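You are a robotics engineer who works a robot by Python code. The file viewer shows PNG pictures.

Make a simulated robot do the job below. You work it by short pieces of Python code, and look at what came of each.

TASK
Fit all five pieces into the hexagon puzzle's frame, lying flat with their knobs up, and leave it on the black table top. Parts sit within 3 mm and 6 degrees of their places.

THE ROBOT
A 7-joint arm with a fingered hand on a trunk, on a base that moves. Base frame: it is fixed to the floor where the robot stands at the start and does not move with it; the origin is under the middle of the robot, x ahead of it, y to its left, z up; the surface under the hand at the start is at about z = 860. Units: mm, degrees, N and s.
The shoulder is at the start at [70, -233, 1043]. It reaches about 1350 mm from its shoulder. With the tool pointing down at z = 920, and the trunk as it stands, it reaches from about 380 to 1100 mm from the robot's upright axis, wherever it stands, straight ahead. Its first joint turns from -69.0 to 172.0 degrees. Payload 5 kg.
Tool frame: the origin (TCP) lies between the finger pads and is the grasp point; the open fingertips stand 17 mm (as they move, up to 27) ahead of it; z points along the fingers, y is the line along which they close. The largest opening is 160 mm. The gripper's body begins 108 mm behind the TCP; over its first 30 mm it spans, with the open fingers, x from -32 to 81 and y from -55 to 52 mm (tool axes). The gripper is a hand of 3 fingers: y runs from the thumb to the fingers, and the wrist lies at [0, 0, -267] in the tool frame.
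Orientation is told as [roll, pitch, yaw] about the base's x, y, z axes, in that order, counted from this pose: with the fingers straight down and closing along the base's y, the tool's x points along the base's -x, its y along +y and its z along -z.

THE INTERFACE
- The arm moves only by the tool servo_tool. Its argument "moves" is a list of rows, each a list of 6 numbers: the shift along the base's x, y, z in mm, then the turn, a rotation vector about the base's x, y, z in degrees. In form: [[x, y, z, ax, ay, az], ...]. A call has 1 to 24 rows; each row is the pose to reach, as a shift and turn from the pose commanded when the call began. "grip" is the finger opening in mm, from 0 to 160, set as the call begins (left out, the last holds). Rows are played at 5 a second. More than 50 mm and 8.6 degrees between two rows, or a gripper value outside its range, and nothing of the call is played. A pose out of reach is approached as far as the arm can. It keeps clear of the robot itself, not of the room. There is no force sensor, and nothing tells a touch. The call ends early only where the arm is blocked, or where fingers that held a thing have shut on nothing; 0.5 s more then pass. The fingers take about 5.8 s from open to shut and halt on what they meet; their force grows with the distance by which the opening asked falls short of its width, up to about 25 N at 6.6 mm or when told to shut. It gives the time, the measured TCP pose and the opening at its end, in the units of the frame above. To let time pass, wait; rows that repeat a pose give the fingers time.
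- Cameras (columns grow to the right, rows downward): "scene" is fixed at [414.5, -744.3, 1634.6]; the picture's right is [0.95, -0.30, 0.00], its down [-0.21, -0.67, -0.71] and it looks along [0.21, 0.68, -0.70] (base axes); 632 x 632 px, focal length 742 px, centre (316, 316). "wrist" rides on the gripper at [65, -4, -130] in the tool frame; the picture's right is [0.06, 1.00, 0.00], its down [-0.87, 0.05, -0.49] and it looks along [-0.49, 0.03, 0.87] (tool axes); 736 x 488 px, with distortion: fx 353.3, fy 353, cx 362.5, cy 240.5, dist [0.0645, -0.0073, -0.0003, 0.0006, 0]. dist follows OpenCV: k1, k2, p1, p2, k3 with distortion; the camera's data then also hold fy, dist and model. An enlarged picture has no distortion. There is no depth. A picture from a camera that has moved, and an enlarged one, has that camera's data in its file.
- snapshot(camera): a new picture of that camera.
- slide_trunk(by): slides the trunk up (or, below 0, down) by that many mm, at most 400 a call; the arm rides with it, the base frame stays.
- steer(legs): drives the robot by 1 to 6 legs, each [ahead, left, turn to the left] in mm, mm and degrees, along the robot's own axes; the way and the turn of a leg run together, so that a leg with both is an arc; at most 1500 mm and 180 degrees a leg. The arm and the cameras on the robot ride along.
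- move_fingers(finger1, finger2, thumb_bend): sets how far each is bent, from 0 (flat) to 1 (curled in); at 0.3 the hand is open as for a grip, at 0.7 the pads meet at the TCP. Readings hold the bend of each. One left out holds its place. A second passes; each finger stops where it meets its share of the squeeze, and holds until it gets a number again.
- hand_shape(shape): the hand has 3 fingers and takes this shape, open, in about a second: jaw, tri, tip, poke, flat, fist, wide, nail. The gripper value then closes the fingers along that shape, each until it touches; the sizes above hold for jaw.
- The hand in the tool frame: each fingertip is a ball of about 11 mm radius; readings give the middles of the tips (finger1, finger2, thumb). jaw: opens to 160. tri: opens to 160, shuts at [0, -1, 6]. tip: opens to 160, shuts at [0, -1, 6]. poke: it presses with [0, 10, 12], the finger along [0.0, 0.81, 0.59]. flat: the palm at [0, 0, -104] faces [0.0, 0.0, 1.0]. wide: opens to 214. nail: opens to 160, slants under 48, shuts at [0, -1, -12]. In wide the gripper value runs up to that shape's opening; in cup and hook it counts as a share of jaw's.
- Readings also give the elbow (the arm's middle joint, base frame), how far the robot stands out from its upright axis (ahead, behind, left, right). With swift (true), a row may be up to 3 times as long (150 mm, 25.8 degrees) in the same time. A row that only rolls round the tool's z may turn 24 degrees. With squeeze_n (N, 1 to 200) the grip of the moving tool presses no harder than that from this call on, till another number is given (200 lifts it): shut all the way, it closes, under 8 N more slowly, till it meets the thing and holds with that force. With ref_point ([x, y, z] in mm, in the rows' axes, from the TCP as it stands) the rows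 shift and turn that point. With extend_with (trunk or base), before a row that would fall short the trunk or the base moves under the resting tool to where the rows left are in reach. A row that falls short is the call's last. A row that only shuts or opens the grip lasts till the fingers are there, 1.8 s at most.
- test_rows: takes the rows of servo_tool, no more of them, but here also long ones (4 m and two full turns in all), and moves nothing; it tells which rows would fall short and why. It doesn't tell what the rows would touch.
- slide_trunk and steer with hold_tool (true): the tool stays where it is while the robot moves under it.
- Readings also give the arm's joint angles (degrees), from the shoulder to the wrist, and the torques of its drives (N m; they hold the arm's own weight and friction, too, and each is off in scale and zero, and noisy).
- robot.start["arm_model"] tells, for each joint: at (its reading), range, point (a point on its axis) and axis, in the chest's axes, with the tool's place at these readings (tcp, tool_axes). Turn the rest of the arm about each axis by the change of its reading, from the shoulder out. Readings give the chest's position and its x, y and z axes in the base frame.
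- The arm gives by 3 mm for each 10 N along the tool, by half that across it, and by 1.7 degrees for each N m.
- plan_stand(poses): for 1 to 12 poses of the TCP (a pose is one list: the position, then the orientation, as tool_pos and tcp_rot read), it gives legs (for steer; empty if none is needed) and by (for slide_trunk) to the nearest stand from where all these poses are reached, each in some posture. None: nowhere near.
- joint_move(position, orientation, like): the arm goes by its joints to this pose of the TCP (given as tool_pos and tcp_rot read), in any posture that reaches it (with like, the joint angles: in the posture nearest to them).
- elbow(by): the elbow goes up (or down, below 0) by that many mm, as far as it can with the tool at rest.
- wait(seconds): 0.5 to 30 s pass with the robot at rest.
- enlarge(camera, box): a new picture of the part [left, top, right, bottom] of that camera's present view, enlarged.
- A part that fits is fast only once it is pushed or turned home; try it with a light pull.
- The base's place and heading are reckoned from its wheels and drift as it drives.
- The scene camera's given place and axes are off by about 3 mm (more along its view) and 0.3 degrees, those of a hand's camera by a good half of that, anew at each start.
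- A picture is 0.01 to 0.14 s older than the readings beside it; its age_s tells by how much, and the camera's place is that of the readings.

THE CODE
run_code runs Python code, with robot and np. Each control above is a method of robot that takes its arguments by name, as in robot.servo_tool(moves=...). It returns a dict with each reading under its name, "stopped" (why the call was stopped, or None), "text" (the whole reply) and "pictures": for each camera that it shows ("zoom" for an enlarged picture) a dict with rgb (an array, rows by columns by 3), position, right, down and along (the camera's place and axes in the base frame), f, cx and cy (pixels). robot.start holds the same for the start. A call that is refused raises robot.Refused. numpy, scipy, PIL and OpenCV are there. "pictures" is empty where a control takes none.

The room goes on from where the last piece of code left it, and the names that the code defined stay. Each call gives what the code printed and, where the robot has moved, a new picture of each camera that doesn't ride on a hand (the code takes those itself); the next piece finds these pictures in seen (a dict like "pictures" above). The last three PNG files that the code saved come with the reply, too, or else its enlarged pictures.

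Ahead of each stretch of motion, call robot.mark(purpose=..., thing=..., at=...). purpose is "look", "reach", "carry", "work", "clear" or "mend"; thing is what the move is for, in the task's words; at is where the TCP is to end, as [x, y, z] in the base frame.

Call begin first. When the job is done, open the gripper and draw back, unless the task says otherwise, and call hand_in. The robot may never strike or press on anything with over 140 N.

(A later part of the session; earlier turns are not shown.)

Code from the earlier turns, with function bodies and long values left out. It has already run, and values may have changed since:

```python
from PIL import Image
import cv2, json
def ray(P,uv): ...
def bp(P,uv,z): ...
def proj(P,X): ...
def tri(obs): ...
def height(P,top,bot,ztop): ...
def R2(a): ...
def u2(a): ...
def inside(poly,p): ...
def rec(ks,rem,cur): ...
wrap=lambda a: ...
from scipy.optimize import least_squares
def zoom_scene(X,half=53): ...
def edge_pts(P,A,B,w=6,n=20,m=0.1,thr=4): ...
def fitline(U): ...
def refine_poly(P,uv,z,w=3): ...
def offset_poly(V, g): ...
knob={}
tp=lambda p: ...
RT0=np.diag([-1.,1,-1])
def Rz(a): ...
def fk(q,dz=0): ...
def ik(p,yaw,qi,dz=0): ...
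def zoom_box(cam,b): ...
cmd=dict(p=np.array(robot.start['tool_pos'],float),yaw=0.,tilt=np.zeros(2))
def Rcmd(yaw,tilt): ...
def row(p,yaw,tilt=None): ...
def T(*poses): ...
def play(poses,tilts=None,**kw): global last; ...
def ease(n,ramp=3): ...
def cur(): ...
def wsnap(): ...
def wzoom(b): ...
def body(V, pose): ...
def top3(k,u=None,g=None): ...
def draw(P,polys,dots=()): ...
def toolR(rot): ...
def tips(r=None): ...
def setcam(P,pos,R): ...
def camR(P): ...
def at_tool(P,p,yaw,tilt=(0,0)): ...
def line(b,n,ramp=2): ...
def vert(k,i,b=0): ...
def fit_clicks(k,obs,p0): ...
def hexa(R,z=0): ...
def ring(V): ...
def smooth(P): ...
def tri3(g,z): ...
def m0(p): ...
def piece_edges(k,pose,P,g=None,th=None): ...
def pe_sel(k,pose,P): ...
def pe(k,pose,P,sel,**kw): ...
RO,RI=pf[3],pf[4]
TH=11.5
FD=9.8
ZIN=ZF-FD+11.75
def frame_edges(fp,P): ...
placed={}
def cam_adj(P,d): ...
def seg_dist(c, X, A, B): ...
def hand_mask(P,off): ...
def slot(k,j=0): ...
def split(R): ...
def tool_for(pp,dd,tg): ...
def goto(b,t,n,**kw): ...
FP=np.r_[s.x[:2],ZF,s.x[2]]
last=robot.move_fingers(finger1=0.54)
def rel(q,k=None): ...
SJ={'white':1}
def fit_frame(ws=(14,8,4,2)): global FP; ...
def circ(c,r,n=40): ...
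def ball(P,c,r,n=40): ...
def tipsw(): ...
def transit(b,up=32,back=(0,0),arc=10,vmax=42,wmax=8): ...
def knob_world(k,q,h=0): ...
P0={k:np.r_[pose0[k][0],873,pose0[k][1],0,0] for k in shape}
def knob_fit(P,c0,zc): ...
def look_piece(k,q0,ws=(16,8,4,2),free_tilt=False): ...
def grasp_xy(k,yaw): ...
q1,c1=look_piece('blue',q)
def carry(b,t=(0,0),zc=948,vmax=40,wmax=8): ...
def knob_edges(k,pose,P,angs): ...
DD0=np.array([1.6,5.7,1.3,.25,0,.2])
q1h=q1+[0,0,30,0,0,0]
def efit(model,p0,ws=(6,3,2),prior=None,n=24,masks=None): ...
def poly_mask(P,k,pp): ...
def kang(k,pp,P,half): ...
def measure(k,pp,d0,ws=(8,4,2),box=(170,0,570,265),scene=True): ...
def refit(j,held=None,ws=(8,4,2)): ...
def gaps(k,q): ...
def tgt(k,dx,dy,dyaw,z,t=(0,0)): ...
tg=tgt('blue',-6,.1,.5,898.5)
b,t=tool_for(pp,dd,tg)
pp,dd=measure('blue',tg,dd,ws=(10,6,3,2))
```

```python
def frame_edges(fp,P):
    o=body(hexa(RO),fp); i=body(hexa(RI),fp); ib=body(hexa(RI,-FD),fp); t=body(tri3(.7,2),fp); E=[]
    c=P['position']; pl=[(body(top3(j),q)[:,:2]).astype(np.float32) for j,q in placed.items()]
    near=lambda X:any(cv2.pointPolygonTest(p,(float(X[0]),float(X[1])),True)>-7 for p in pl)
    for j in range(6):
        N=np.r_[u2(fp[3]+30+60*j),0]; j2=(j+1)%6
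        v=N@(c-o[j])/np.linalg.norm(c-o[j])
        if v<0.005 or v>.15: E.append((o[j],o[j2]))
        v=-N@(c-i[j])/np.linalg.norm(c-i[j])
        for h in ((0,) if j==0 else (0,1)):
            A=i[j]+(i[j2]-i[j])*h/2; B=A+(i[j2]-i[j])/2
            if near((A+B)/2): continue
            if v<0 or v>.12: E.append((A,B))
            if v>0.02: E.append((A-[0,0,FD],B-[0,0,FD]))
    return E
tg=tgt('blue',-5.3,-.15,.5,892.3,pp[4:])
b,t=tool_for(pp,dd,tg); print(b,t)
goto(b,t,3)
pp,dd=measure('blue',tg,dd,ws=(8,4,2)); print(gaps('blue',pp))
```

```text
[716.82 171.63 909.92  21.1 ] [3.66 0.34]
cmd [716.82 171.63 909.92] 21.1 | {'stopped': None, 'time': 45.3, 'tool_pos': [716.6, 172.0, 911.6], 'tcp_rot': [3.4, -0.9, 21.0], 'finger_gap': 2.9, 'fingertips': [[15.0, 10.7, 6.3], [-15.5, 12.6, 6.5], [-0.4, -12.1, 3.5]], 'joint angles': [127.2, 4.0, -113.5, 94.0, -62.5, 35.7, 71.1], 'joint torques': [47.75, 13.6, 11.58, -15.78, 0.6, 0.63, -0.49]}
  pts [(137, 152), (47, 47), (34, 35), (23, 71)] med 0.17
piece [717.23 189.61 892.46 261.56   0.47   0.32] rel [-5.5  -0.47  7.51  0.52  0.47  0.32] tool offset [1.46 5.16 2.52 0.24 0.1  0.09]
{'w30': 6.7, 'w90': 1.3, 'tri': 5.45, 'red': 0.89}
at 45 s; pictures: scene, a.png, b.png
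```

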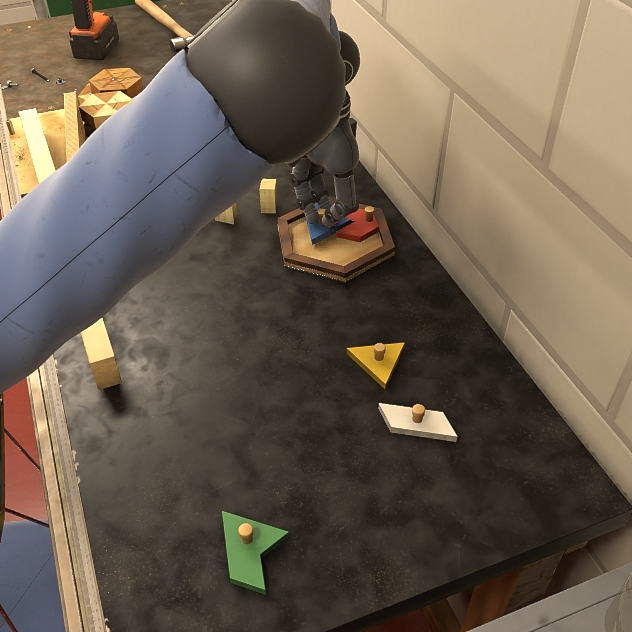

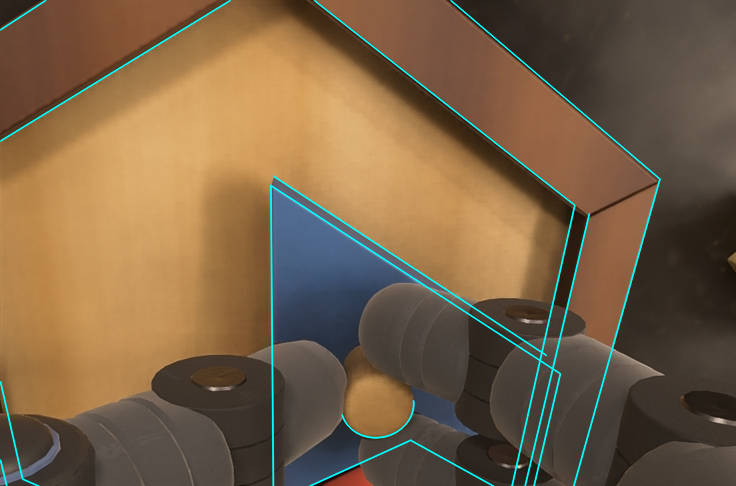

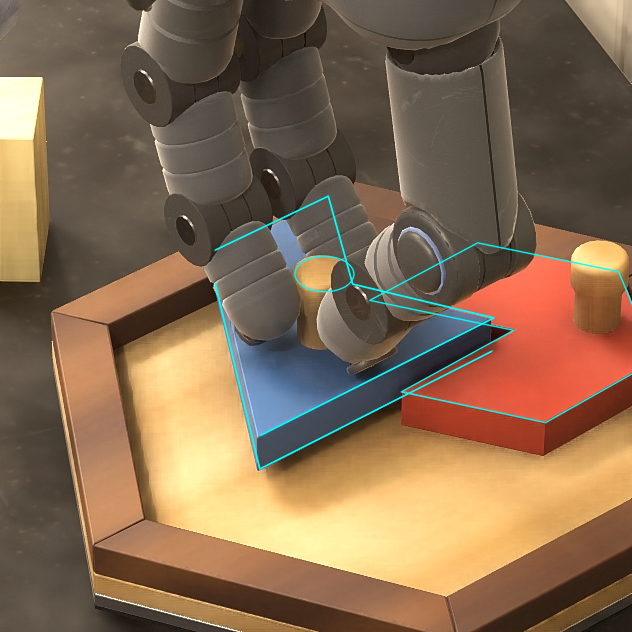

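```python
W=[tgt('blue',x,y,a,z,pp[4:]) for x,y,a,z in[(-5.3,-.2,.4,890),(-5,0,.3,887.5),(-4,.3,.2,885.8),(-2.3,.5,0,885.5),(-.8,.7,0,885.5),(.4,.8,0,885.4),(1.2,.9,0,885.0)]]
play([tool_for(pp,dd,w)[0] for w in W])
pp,dd=measure('blue',W[-1],dd,ws=(8,4,2)); refit('red',('blue',pp)); print(gaps('blue',pp))
```

```text
cmd [722.46 175.31 902.47] 20.58 | {'stopped': None, 'time': 46.8, 'tool_pos': [721.0, 175.5, 905.7], 'tcp_rot': [3.5, -0.9, 20.5], 'finger_gap': 3.0, 'fingertips': [[15.0, 10.7, 6.3], [-15.5, 12.6, 6.5], [-0.4, -12.1, 3.5]], 'joint angles': [126.5, 3.6, -113.7, 93.1, -62.6, 35.4, 71.1], 'joint torques': [46.07, 11.15, 11.2, -15.82, 1.17, 0.34, -0.54]}
  pts [(112, 144), (36, 46), (34, 35), (27, 37)] med 0.21
piece [723.14 192.71 885.83 261.01   0.87   0.81] rel [ 1.13  0.3   0.88 -0.03  0.87  0.81] tool offset [1.52 4.49 3.54 0.19 0.12 0.04]
  pts [(102, 118)] med 0.21
red rel [0.68 0.34 0.   1.21 0.   0.  ]
{'w30': 0.41, 'w90': 0.76, 'tri': -0.06, 'red': -0.76}
at 47 s; pictures: scene, a.png, b.png
```

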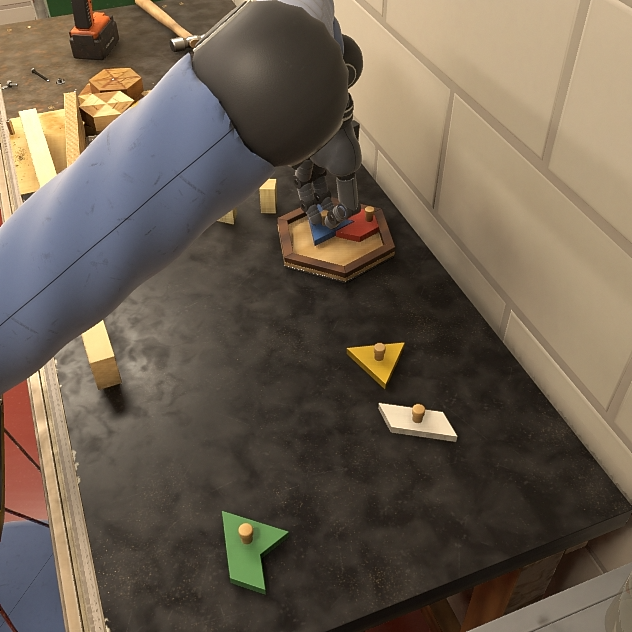

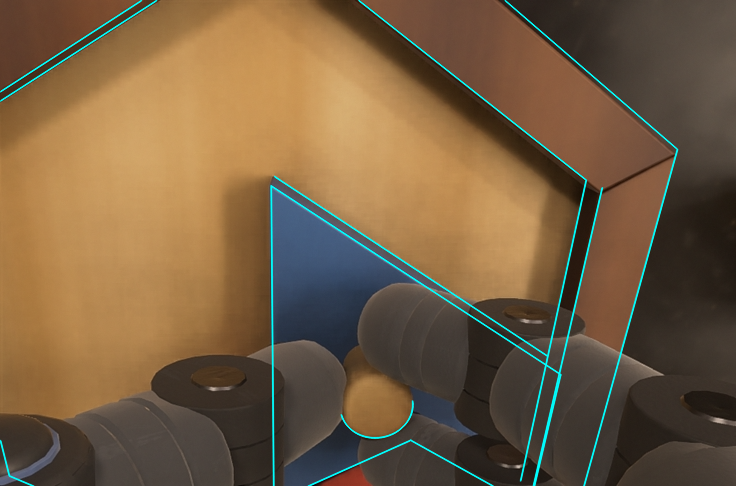

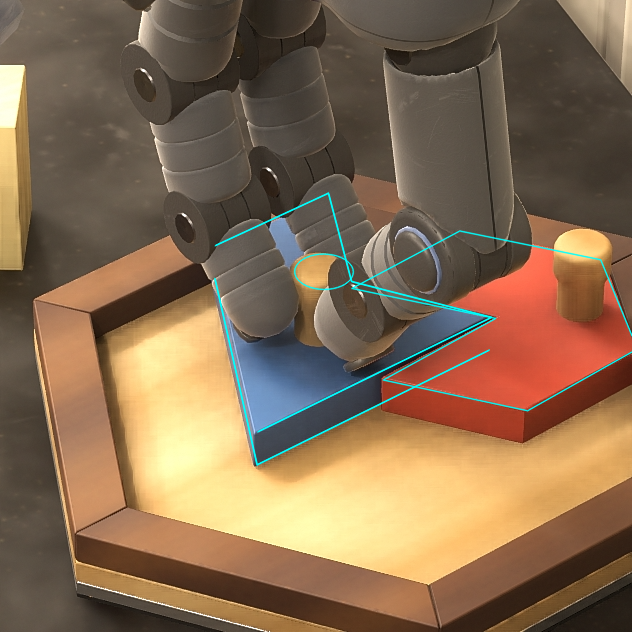

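```python
robot.mark(purpose='clear',thing='blue piece',at=[float(cmd['p'][0]),float(cmd['p'][1]),935])
play([cur()],grip=27,squeeze_n=200)
fit_frame(ws=(4,2))
pp,dd=measure('blue',np.r_[pp[:2],ZIN,pp[3],0,0],dd,ws=(8,4,2)); placed['blue']=pp; refit('red'); refit('blue')
```

```text
cmd [722.46 175.31 902.47] 20.58 | {'stopped': None, 'time': 48.0, 'tool_pos': [721.7, 176.6, 905.8], 'tcp_rot': [3.5, -1.0, 20.5], 'finger_gap': 27.4, 'fingertips': [[14.8, 23.8, 5.9], [-15.3, 23.9, 6.0], [-0.7, -25.4, 5.0]], 'joint angles': [126.5, 3.5, -113.7, 93.1, -62.6, 35.4, 71.1], 'joint torques': [47.19, 13.19, 10.36, -14.2, 0.37, 0.69, -0.55]}
  pts [(313, 319)] med 0.13
frame [729.63 161.1  883.    21.  ]
  pts [(114, 136), (12, 21), (6, 13), (42, 58)] med 0.23
piece [723.12 194.43 879.69 260.43  -1.67   0.06] rel [ 1.67  1.93 -5.26 -0.57 -1.67  0.06] tool offset [1.76 5.05 3.77 0.13 0.08 0.03]
  pts [(102, 120)] med 0.3
red rel [-1.74 -1.76  0.    5.02  0.    0.  ]
  pts [(18, 24)] med 0.49
blue rel [ 0.03  1.45  0.   -1.85  0.    0.  ]
at 48 s; pictures: scene, c.png, a.png, b.png
```

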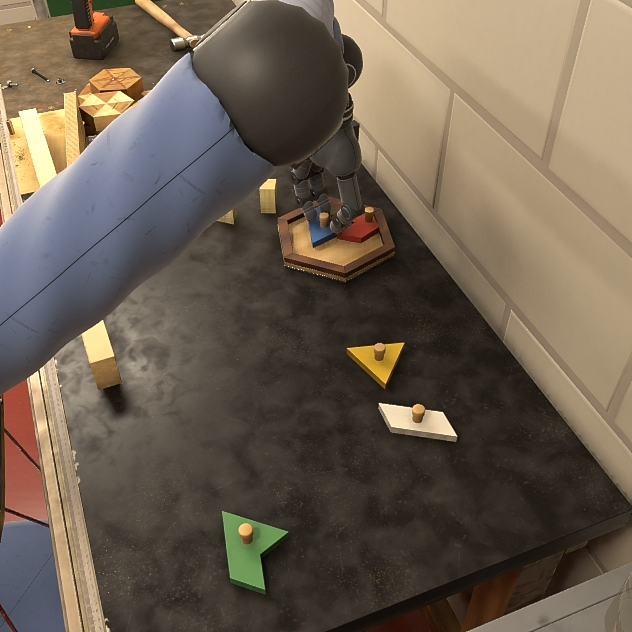

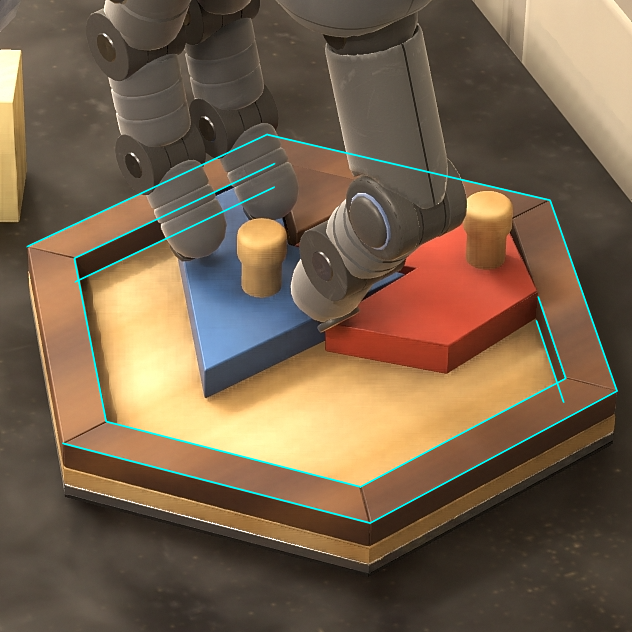

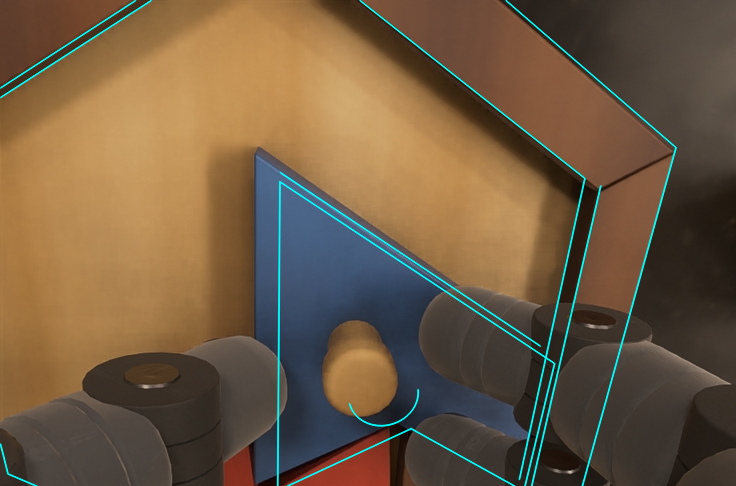

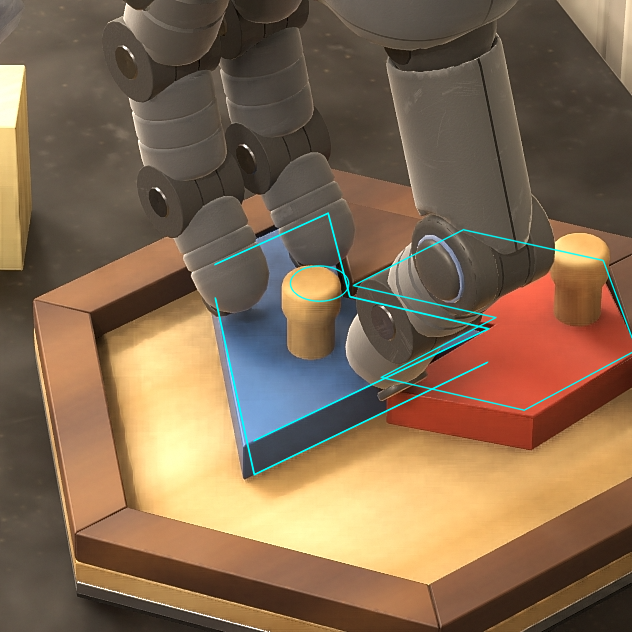

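```python
p0=tgt('blue',-4.5,-3.5,0,ZIN)
pp,dd=measure('blue',p0,dd,ws=(12,8,4,2)); placed['blue']=pp; refit('red'); print(gaps('blue',pp),gaps('red',placed['red']))
Image.fromarray(zoom_box('scene',[300,190,380,270])['rgb']).save('c.png')
print(tipsw())
```

```text
pts [(105, 134), (80, 85), (35, 35), (29, 48)] med 0.18
piece [719.73 187.71 885.93 259.82   0.72   0.7 ] rel [-3.91 -3.13  0.98 -1.18  0.72  0.7 ] tool offset [ 1.78  5.21  3.36  0.14  0.11 -0.01]
  pts [(99, 122)] med 0.33
red rel [-1.69 -1.75  0.    5.07  0.    0.  ]
{'w30': 6.17, 'w90': 4.15, 'tri': 1.56, 'red': -0.74} {'w30': 2.28, 'w-30': 0.15, 'tri': 1.13, 'blue': -0.87}
[[701.99 197.93 901.16]
 [730.14 208.6  901.58]
 [733.8  157.35 899.28]]
at 48 s; pictures: a.png, b.png, c.png
```

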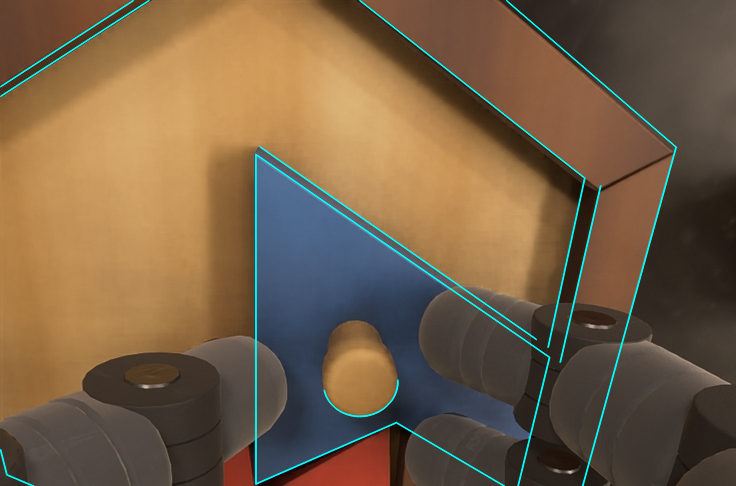

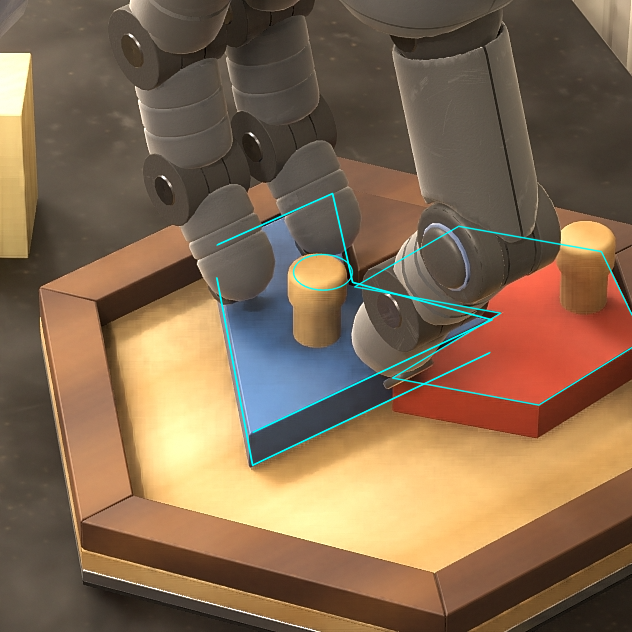

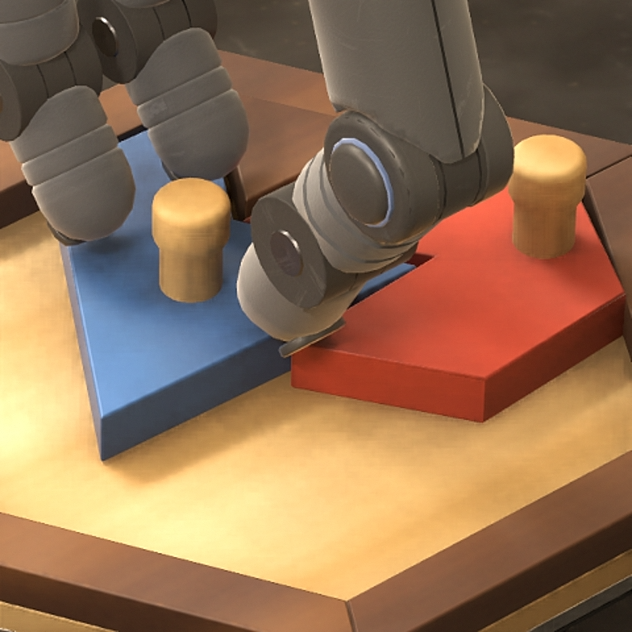

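```python
PC=zoom_box('scene',[300,190,380,270]); Rt=Rcmd(cmd['yaw'],cmd['tilt']).as_matrix()@RT0; o=cmd['p']+dd[:3]
for uv in [(282,356),(313,342),(345,327)]:
    for z in (885,887,889,891): print(uv,z,(bp(PC,uv,z)[0]-o)@Rt)
Image.fromarray(draw(PC,[ball(PC,t,11) for t in tipsw()])).save('a.png')
print(last['joint torques'])
```

```text
(282, 356) 885 [  7.37 -29.79  18.9 ]
(282, 356) 887 [  8.96 -31.61  16.75]
(282, 356) 889 [ 10.54 -33.42  14.61]
(282, 356) 891 [ 12.13 -35.23  12.47]
(313, 342) 885 [ -0.56 -30.13  19.01]
(313, 342) 887 [  1.05 -31.94  16.87]
(313, 342) 889 [  2.66 -33.75  14.72]
(313, 342) 891 [  4.27 -35.57  12.58]
(345, 327) 885 [ -8.9  -30.33  19.14]
(345, 327) 887 [ -7.27 -32.15  16.99]
(345, 327) 889 [ -5.64 -33.96  14.85]
(345, 327) 891 [ -4.01 -35.77  12.71]
[47.19, 13.19, 10.36, -14.2, 0.37, 0.69, -0.55]
at 48 s; pictures: a.png
```

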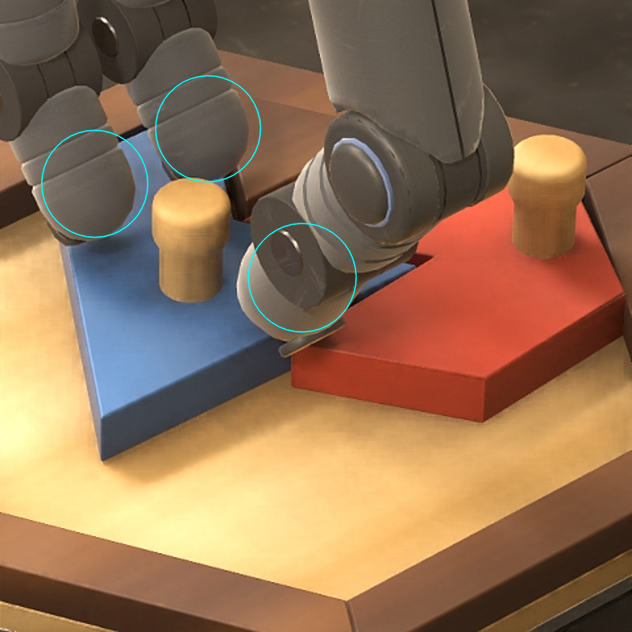

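```python
from scipy.optimize import minimize
def best(k,x0=(0,0,0)):
    f=lambda p:np.log(np.sum(np.exp(-8*np.array(list(gaps(k,tgt(k,*p,ZIN)).values())))))/8
    s=minimize(f,x0,method='Nelder-Mead',options=dict(initial_simplex=np.array(x0)+np.vstack([np.zeros(3),.5*np.eye(3)]),xatol=.03,fatol=.005)); print('best',k,s.x,gaps(k,tgt(k,*s.x,ZIN))); return s.x
kw=knob_world('blue',np.r_[pp[:2],ZIN,pp[3]]); kh=knob_world('blue',tgt('blue',1.0,1.2,0,ZIN)); dv=kh-kw; L=np.linalg.norm(dv); dv/=L; print(dv,L)
R0=Rz(cmd['yaw']).as_matrix()@RT0; th=R0@(np.array(last['fingertips'][2])+[1.3,0,0])
zt=cmd['p'][2]+2.5
def thumb_at(X): return np.r_[(X-th-dd[:3])[:2],zt,cmd['yaw']]
xt=R0[:,0]; yt=R0[:,1]
path=[thumb_at(kw+x*xt+y*yt) for x,y in[(-2,-26),(6,-25),(14,-21)]]+[thumb_at(kw+dv*s) for s in(-22.5,-19.5,-17,-14.5,-12.5)]
robot.mark(purpose='mend',thing='blue piece',at=[float(x) for x in path[-1][:3]])
play(path,tilts=[cmd['tilt']*f for f in(.8,.5,.2,0,0,0,0,0)])
def flat_fit(k,q0,ws=(12,6,3,2),box=(170,0,570,265)):
    global dd
    P=smooth(at_tool(wzoom(box),cmd['p'],cmd['yaw'],cmd['tilt'])); PS=smooth(zoom_scene(q0[:3])); Q=cam_adj(P,dd)
    FE=frame_edges(FP,Q); sw=pe_sel(k,q0,Q); ss=[s for s in pe_sel(k,q0,PS) if s[0]==0]
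    def model(p):
        Q=cam_adj(P,p[3:]); q=np.r_[p[:2],ZIN,p[2]]; return [(Q,FE),(Q,pe(k,q,Q,sw)),(PS,pe(k,q,PS,ss))]
    mw=hand_mask(Q,dd[:3])
    p=efit(model,np.r_[q0[:2],q0[3],dd],ws=ws,prior=lambda p:(p[6:8]-[.15,0.05])*8,masks=[mw,mw,hand_mask(PS,dd[:3])],n=32); M=model(p); dd=p[3:]
    q=np.r_[p[:2],ZIN,p[2],0,0]
    Image.fromarray(draw(M[0][0],[np.array(e) for e in M[0][1]+M[1][1]]+[circ(knob_world(k,q,20),8)])).save('a.png')
    Image.fromarray(draw(PS,[body(top3(k),q),circ(knob_world(k,q,20),8)])).save('b.png')
    print(k,'rel',rel(q,k),'tool offset',dd); return q
placed['blue']=flat_fit('blue',tgt('blue',.3,.5,0,ZIN))
placed['red']=tgt('red',.5,.2,1.5,ZIN); refit('red',ws=(12,6,3,2)); print(gaps('blue',placed['blue']),gaps('red',placed['red'])); best('green');best('white')
```

```text
[0.48 0.88 0.  ] 6.599909592555159
cmd [702.22 187.53 904.97] 20.58 | {'stopped': None, 'time': 50.1, 'tool_pos': [702.6, 187.9, 906.7], 'tcp_rot': [0.1, 0.2, 20.6], 'finger_gap': 26.4, 'fingertips': [[14.8, 23.8, 5.9], [-15.3, 23.9, 6.0], [-0.7, -25.4, 5.0]], 'joint angles': [128.0, 0.4, -113.7, 93.1, -64.5, 36.6, 72.5], 'joint torques': [45.74, 14.04, 10.83, -16.33, 0.58, 0.52, -0.6]}
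  pts [(135, 169), (53, 55), (40, 51)] med 0.2
blue rel [0.07 0.94 0.   0.19 0.   0.  ] tool offset [1.03 5.67 1.86 0.03 0.14 0.15]
  pts [(154, 174)] med 0.24
red rel [ 0.27 -0.57  0.    0.26  0.    0.  ]
{'w30': 1.1, 'w90': 0.21, 'tri': 0.55, 'red': -0.22} {'w30': 1.26, 'w-30': 0.67, 'tri': 1.2, 'blue': -0.22}
best green [-0.18 -0.67 -0.01] {'w-150': 1.09, 'w-90': 0.6, 'w-30': 1.09, 'red': 0.59, 'blue': 2.5}
best white [-0.55 -0.05  0.2 ] {'w90': 1.19, 'w150': 0.72, 'w-150': 1.12, 'blue': 0.71}
at 50 s; pictures: scene, a.png, b.png
```

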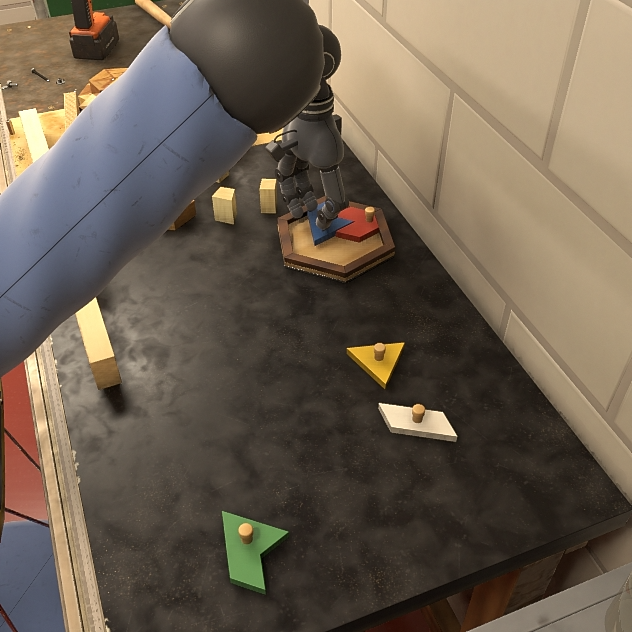

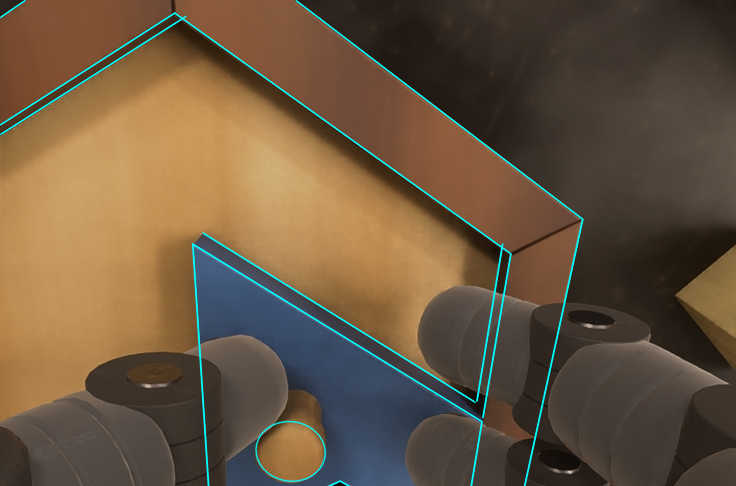

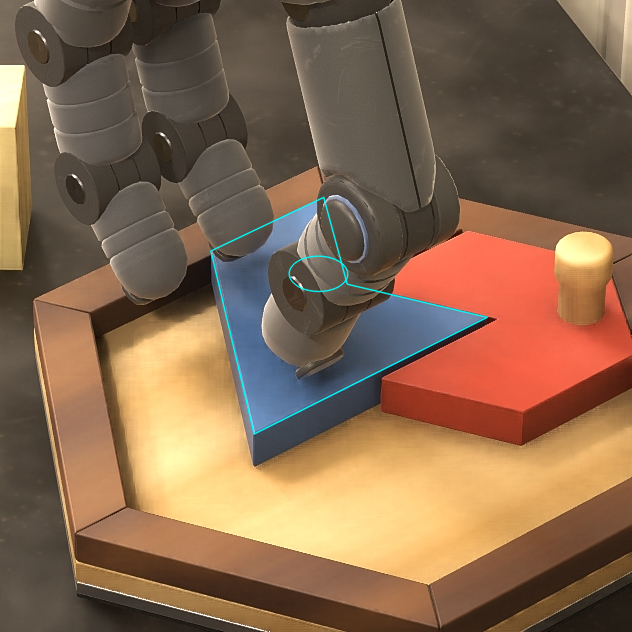

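```python
play(line(cur()+np.r_[1.9*u2(FP[3]+5),0,0],2))
fit_frame(ws=(4,2))
placed['blue']=flat_fit('blue',tgt('blue',.8,1,0,ZIN))
refit('red'); print(gaps('blue',placed['blue']),gaps('red',placed['red'])); best('green');best('white')
```

```text
cmd [703.93 188.37 904.97] 20.58 | {'stopped': None, 'time': 51.0, 'tool_pos': [703.1, 188.5, 905.7], 'tcp_rot': [0.1, 0.2, 20.6], 'finger_gap': 28.1, 'fingertips': [[14.8, 23.8, 5.9], [-15.3, 23.9, 6.0], [-0.7, -25.4, 5.0]], 'joint angles': [127.9, 0.3, -113.8, 92.9, -64.5, 36.6, 72.4], 'joint torques': [46.48, 15.0, 11.25, -15.29, 0.55, 0.44, -0.51]}
  pts [(294, 304)] med 0.15
frame [729.63 161.11 883.    21.02]
  pts [(133, 170), (55, 57), (44, 51)] med 0.2
blue rel [1.09 0.96 0.   0.19 0.   0.  ] tool offset [ 0.96  5.42  1.11 -0.04  0.14  0.16]
  pts [(157, 174)] med 0.3
red rel [ 0.88 -0.3   0.   -0.18  0.    0.  ]
{'w30': 0.21, 'w90': 0.19, 'tri': -0.34, 'red': -0.34} {'w30': 0.59, 'w-30': 0.3, 'tri': 0.92, 'blue': -0.34}
best green [-0.24 -0.37 -0.17] {'w-150': 1.2, 'w-90': 0.81, 'w-30': 1.19, 'red': 0.79, 'blue': 2.19}
best white [-0.12 -0.15  0.18] {'w90': 1.3, 'w150': 1.15, 'w-150': 1.43, 'blue': 1.15}
at 51 s; pictures: scene, c.png, a.png, b.png
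```

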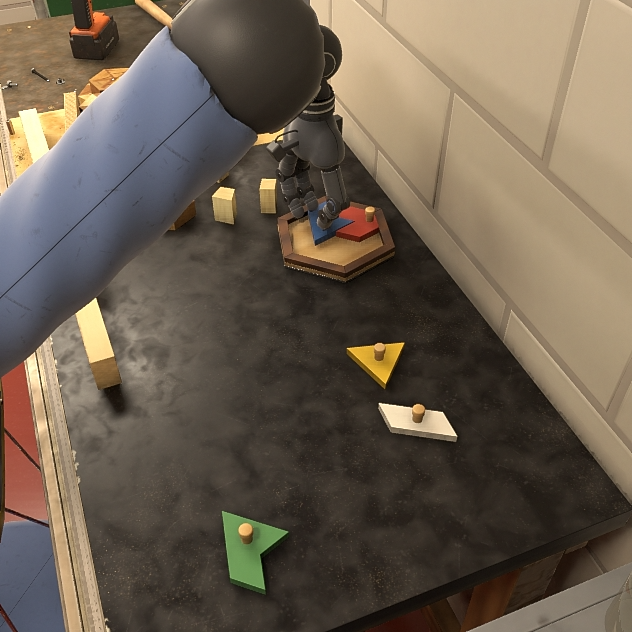

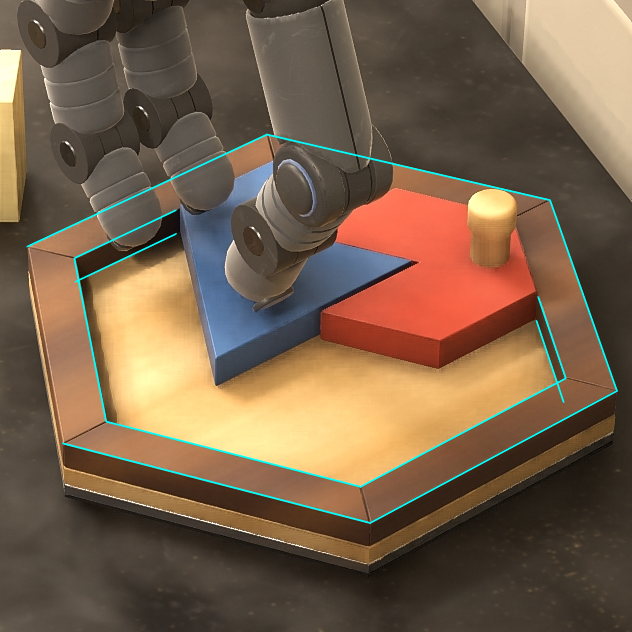

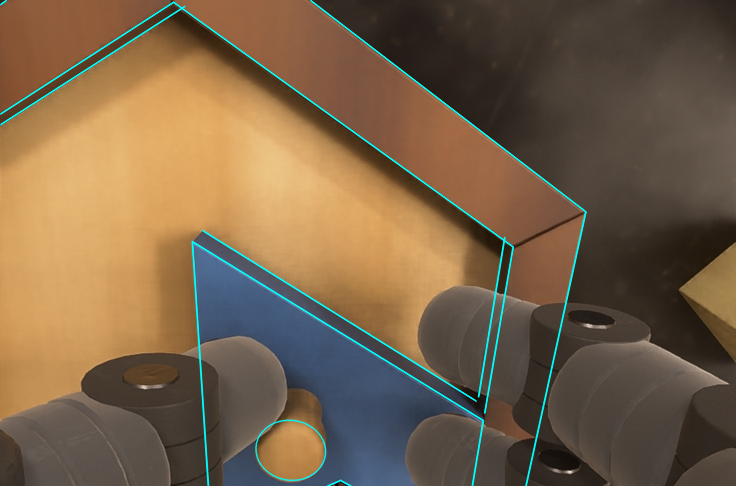

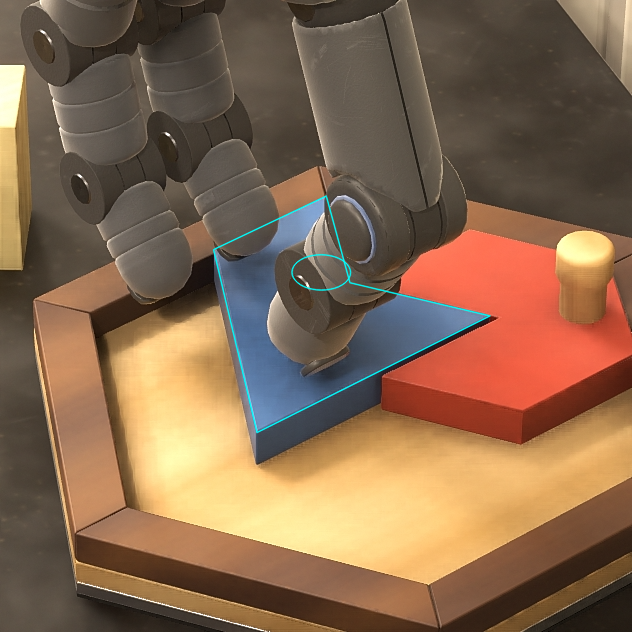

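```python
yaw=-75.; kw=knob_world('green',P0['green'])
b=np.r_[grasp_xy(kw[:2]-[1.3,1.5],yaw),932,yaw]
bk=4*u2(FP[3]+225)
path=np.vstack([cur()+np.r_[bk*.5,0,0],transit(b,up=30,back=bk)]); print(len(path))
T(*path[3::3],b,b-[0,0,37,0])
robot.mark(purpose='reach',thing='green piece',at=[float(b[0]),float(b[1]),896])
play(path)
q,c=look_piece('green',P0['green']-[1.3,1.5,0,0,0,0])
```

```text
20
every row is in reach
cmd [ 461.33 -325.94  932.  ] -75.0 | {'stopped': None, 'time': 55.5, 'tool_pos': [461.4, -324.5, 933.7], 'tcp_rot': [-0.2, 0.1, -75.1], 'finger_gap': 28.1, 'fingertips': [[14.8, 23.8, 5.9], [-15.3, 23.9, 6.0], [-0.7, -25.4, 5.0]], 'joint angles': [151.5, 58.7, -123.4, 141.3, -81.2, 34.7, 151.2], 'joint torques': [22.78, -20.38, 8.67, -15.07, 0.23, 0.64, -0.6]}
  pts [(132, 132)] med 0.06
piece [ 462.31 -331.67  872.01  -36.41] knob [ 462.89 -323.49] 0.11 in piece [-4.38  6.93] [-4.11  7.82] in tool [ 1.96  2.14 37.99]
at 56 s; pictures: scene, a.png
```

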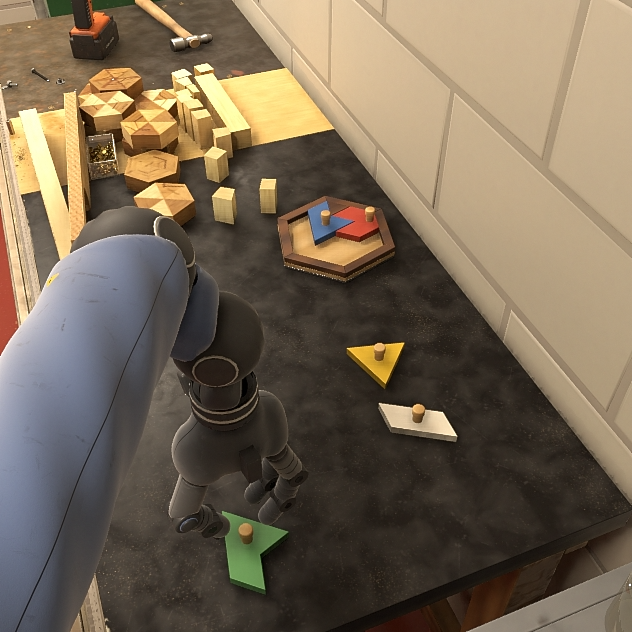

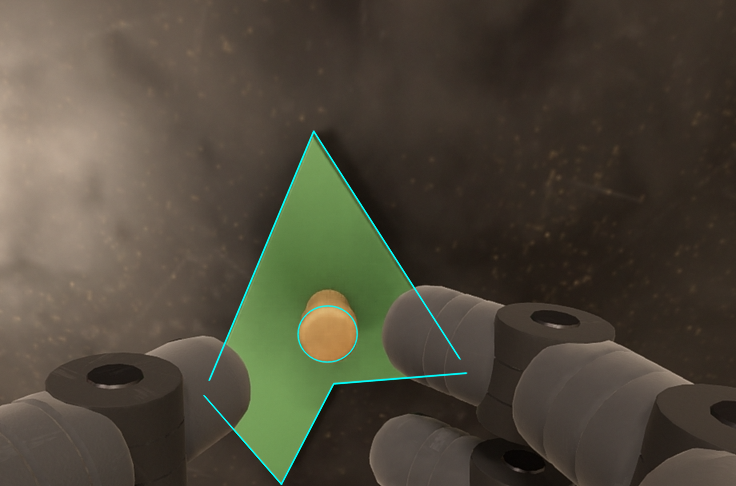

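```python
fit_frame(ws=(4,2)); refit('red'); refit('blue')
knob['green']=R2(-q[3])@(c-q[:2])
g=np.r_[grasp_xy(c,yaw)-[.2,.6],q[2]+23.5,yaw]
play(line(g,5))
q,c=look_piece('green',q)
e=grasp_xy(c,yaw)-cmd['p'][:2]; print('err',e)
if np.linalg.norm(e)<1.3 and 21.8<cmd['p'][2]-q[2]<24:
    play([cur()],grip=4.5,squeeze_n=5)
    q1,c1=look_piece('green',q)
    A=wzoom((250,80,510,252))['rgb']; Image.fromarray(A).save('b.png')
```

```text
pts [(345, 355)] med 0.16
frame [729.63 161.1  883.    21.  ]
  pts [(192, 213)] med 0.29
red rel [ 0.89 -0.23  0.   -0.04  0.    0.  ]
  pts [(129, 133)] med 0.16
blue rel [ 1.15  1.05  0.   -0.05  0.    0.  ]
cmd [ 459.86 -325.89  895.51] -75.0 | {'stopped': None, 'time': 56.8, 'tool_pos': [458.9, -325.4, 895.8], 'tcp_rot': [-0.2, 0.0, -75.1], 'finger_gap': 28.1, 'fingertips': [[14.8, 23.8, 5.9], [-15.3, 23.9, 6.0], [-0.7, -25.4, 5.0]], 'joint angles': [147.9, 59.7, -124.0, 143.3, -79.8, 30.2, 152.8], 'joint torques': [24.29, -19.79, 9.56, -12.58, 0.36, 0.6, -0.54]}
  pts [(65, 65)] med 0.04
piece [ 463.34 -330.72  872.98  -36.39] knob [ 464.17 -322.84] 0.1 in piece [-4.    6.83] [-4.38  6.93] in tool [1.83 4.95 0.53]
err [1.48 1.25]
at 57 s; pictures: scene, c.png, a.png
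```

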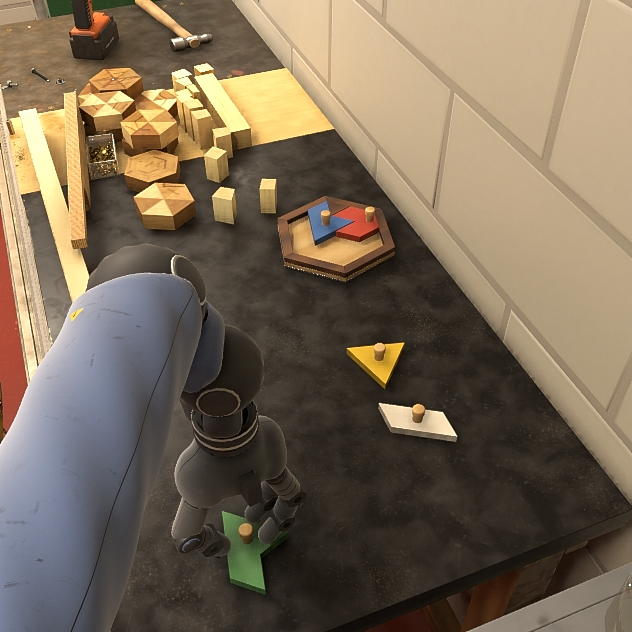

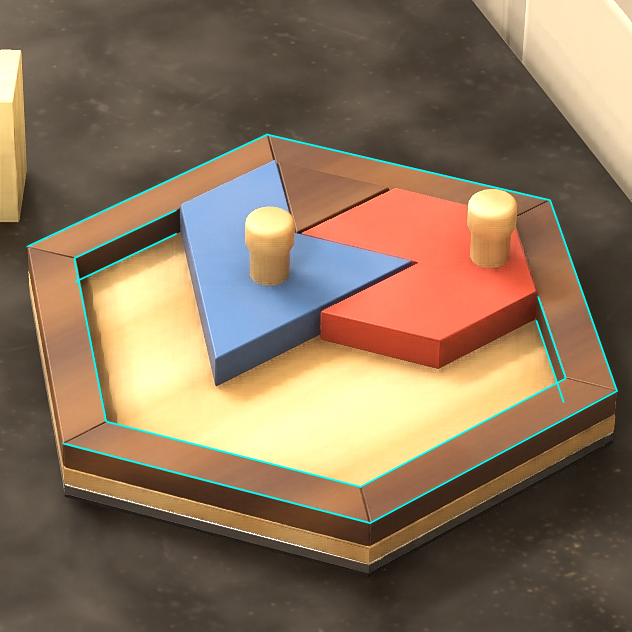

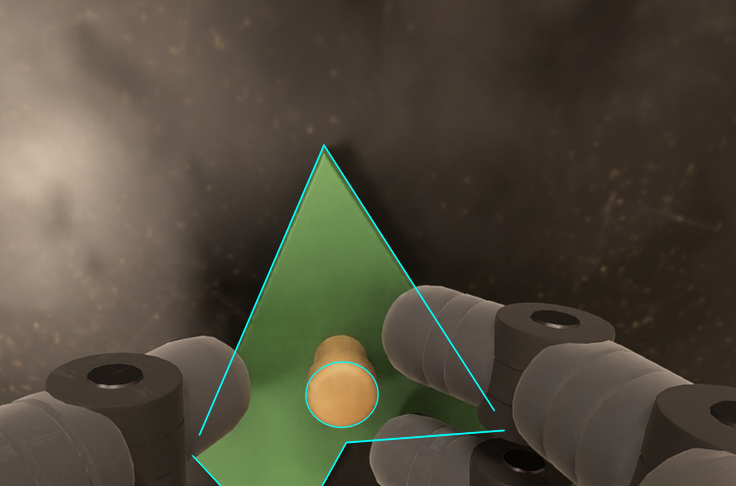

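```python
def grasp_xy(k,yaw): return np.array(k[:2])-3.9*u2(yaw+90)-.9*u2(yaw+180)
play([np.r_[grasp_xy(c,yaw),cmd['p'][2],yaw]],grip=4.5,squeeze_n=5)
q1,c1=look_piece('green',q)
A=wzoom((250,80,510,252))['rgb']
ks=knob_world('green',slot('green'))
robot.mark(purpose='carry',thing='green piece',at=[float(ks[0])+1,float(ks[1])-8,906])
a=cur(); play([a+[0,0,z,0] for z in(3,10,20,28)])
B=wzoom((250,80,510,252))['rgb']
Image.fromarray(np.vstack([A,B])).save('a.png'); Image.fromarray(zoom_scene(P0['green'][:3]+[0,0,30])['rgb']).save('b.png')
```

```text
cmd [ 460.63 -324.72  895.51] -75.0 | {'stopped': None, 'time': 57.5, 'tool_pos': [461.3, -324.9, 896.1], 'tcp_rot': [-0.2, 0.1, -75.1], 'finger_gap': 16.4, 'fingertips': [[15.1, 16.5, 6.9], [-15.1, 17.4, 5.3], [-0.1, -19.4, 4.5]], 'joint angles': [148.5, 59.3, -124.8, 143.0, -79.3, 30.3, 152.8], 'joint torques': [24.53, -19.54, 8.66, -13.12, 0.38, 0.61, -0.52]}
  pts [(47, 47)] med 0.04
piece [ 462.62 -330.5   872.11  -36.4 ] knob [ 463.45 -322.53] 0.11 in piece [-4.06  6.9 ] [-4.38  6.93] in tool [1.38 3.28 1.41]
cmd [ 460.63 -324.72  923.51] -75.0 | {'stopped': None, 'time': 59.1, 'tool_pos': [460.3, -325.1, 924.5], 'tcp_rot': [-0.2, 0.1, -75.1], 'finger_gap': 6.9, 'fingertips': [[15.2, 11.6, 6.6], [-15.0, 13.0, 5.0], [0.2, -12.8, 3.7]], 'joint angles': [150.5, 59.0, -123.1, 141.9, -81.1, 33.7, 151.7], 'joint torques': [24.26, -18.93, 9.89, -13.44, 0.22, 0.65, -0.5]}
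at 59 s; pictures: scene, a.png, b.png
```

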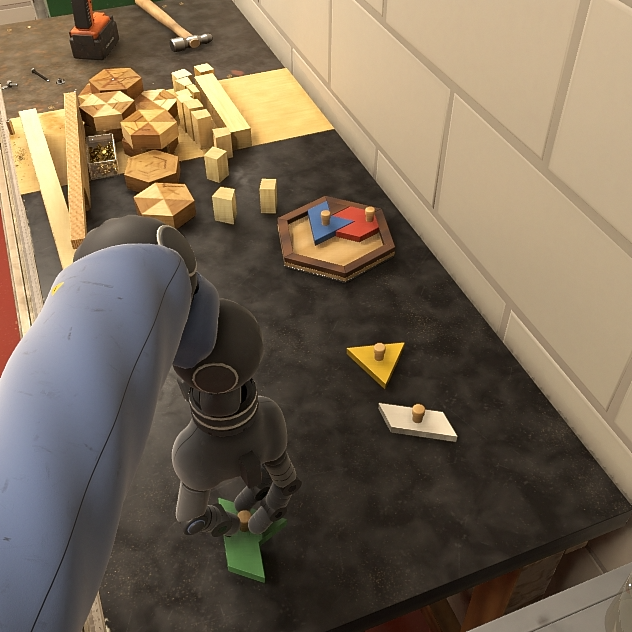

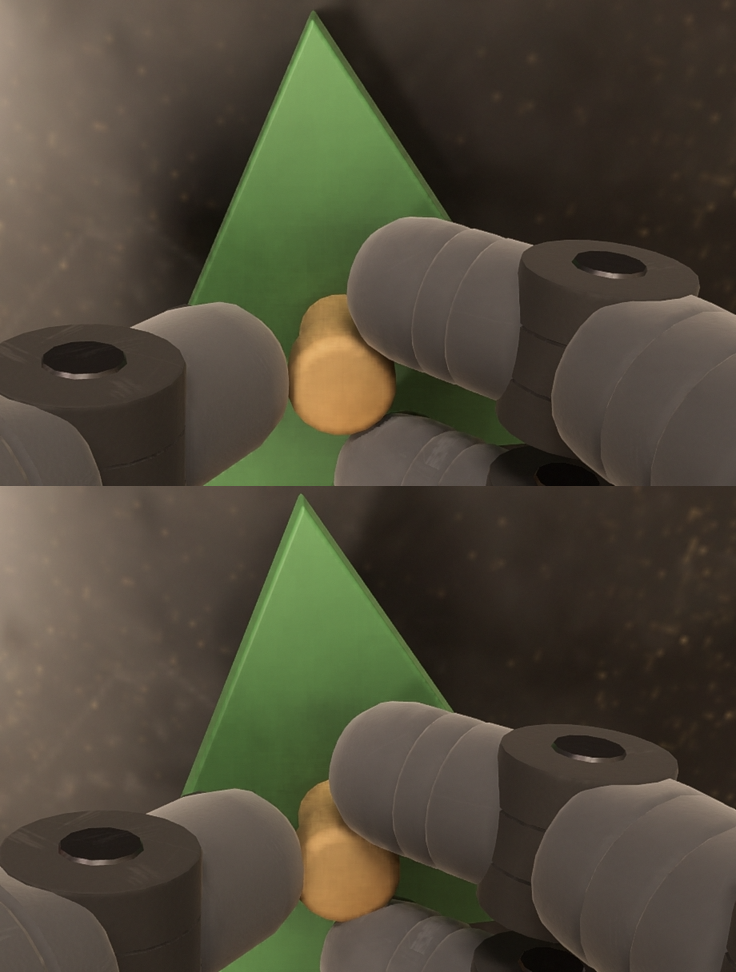

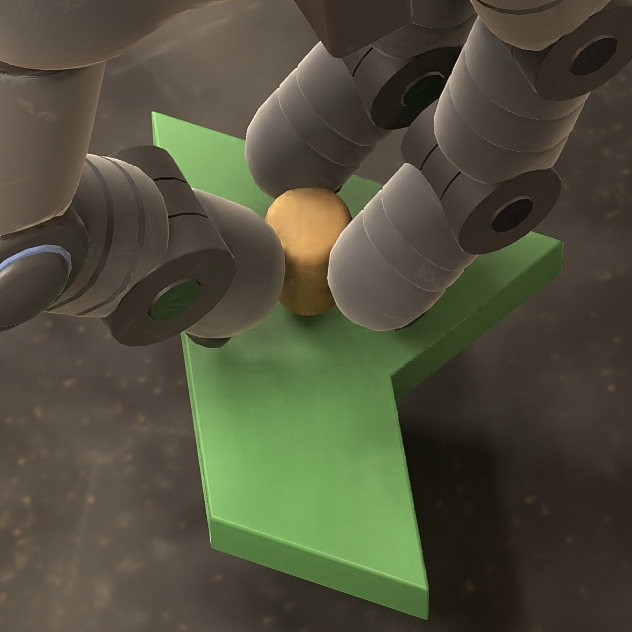

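```python
def in_hand(k,qw,off,ws=(14,8,4,2)):
    P=smooth(at_tool(wzoom((220,40,540,252)),cmd['p'],cmd['yaw'],cmd['tilt'])); PS=smooth(zoom_scene(qw[:3]+off))
    sw=pe_sel(k,qw,P); ss=pe_sel(k,qw,PS); aw=kang(k,qw,P,85)
    def model(p): return [(P,pe(k,p[:6],P,sw)),(P,knob_edges(k,p[:6],P,aw)),(PS,pe(k,p[:6]+np.r_[p[6:],0,0,0],PS,ss))]
    p=efit(model,np.r_[qw,off],ws=ws,prior=lambda p:(p[6:]-off)*.5,masks=[hand_mask(P,np.zeros(3)),None,hand_mask(PS,off)],n=32); M=model(p)
    Image.fromarray(draw(P,[np.array(e) for e in M[0][1]+M[1][1]])).save('a.png'); Image.fromarray(draw(PS,[np.array(e) for e in M[2][1]])).save('b.png')
    print(p,'knob top in tool',(knob_world(k,p[:6],22)-cmd['p'])@(Rcmd(cmd['yaw'],cmd['tilt']).as_matrix()@RT0)); return p[:6]
knob['green']=np.array([-4.1,6.95])
qh=in_hand('green',q1+[0,0,28,1,0,0],np.array([1.3,-.6,.5]))
```

```text
pts [(34, 34), (16, 33), (131, 145)] med 0.14
[ 462.36 -330.38  899.72  -34.81    1.01    3.3     1.42   -1.04    1.18] knob top in tool [1.   3.99 1.73]
at 59 s; pictures: a.png, b.png
```

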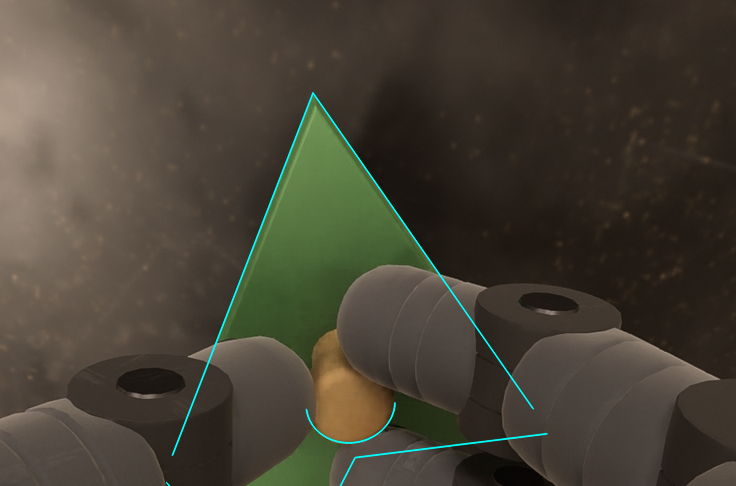

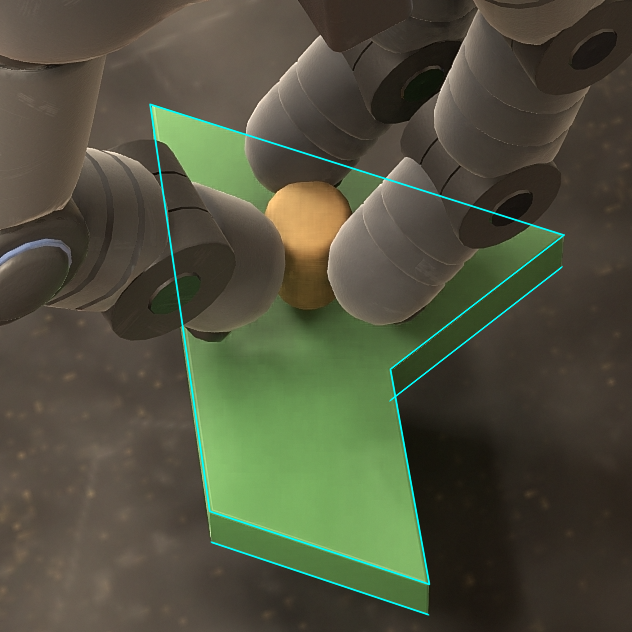

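```python
DD0=np.array([1.2,5.3,1.5,.15,0.05,.2])
xg=best('green')
tg=tgt('green',*xg,902)
b,t=tool_for(qh,np.zeros(6),tg-np.r_[DD0[:3],0,0,0]); print(b,t)
carry(b,t,zc=937,wmax=7.5)
dd=DD0.copy()
pp,dd=measure('green',tg,DD0,ws=(14,8,4,2)); print(gaps('green',pp))
```

```text
best green [-0.2  -0.43 -0.04] {'w-150': 1.19, 'w-90': 0.83, 'w-30': 1.21, 'red': 0.83, 'blue': 2.38}
[749.48 107.64 924.05  40.77] [3.41 0.53]
cmd [749.48 107.64 924.05] 40.77 | {'stopped': None, 'time': 63.3, 'tool_pos': [748.8, 107.7, 925.6], 'tcp_rot': [3.2, -1.8, 40.6], 'finger_gap': 7.0, 'fingertips': [[15.2, 11.6, 6.6], [-15.0, 13.0, 5.0], [0.2, -12.8, 3.7]], 'joint angles': [131.8, 7.0, -121.5, 94.5, -56.8, 39.9, 48.2], 'joint torques': [46.9, 12.78, 10.34, -15.51, 0.64, 0.61, -0.48]}
  pts [(126, 173), (34, 34), (24, 35), (81, 91)] med 0.24
piece [753.49 118.36 901.7   81.03   0.07   0.13] rel [-1.44  0.05 16.75  0.03  0.07  0.13] tool offset [-0.28  5.17  1.18  0.19  0.16  0.18]
{'w-150': 0.35, 'w-90': 1.32, 'w-30': 2.57, 'red': 0.27, 'blue': 1.89}
at 63 s; pictures: scene, a.png, b.png
```

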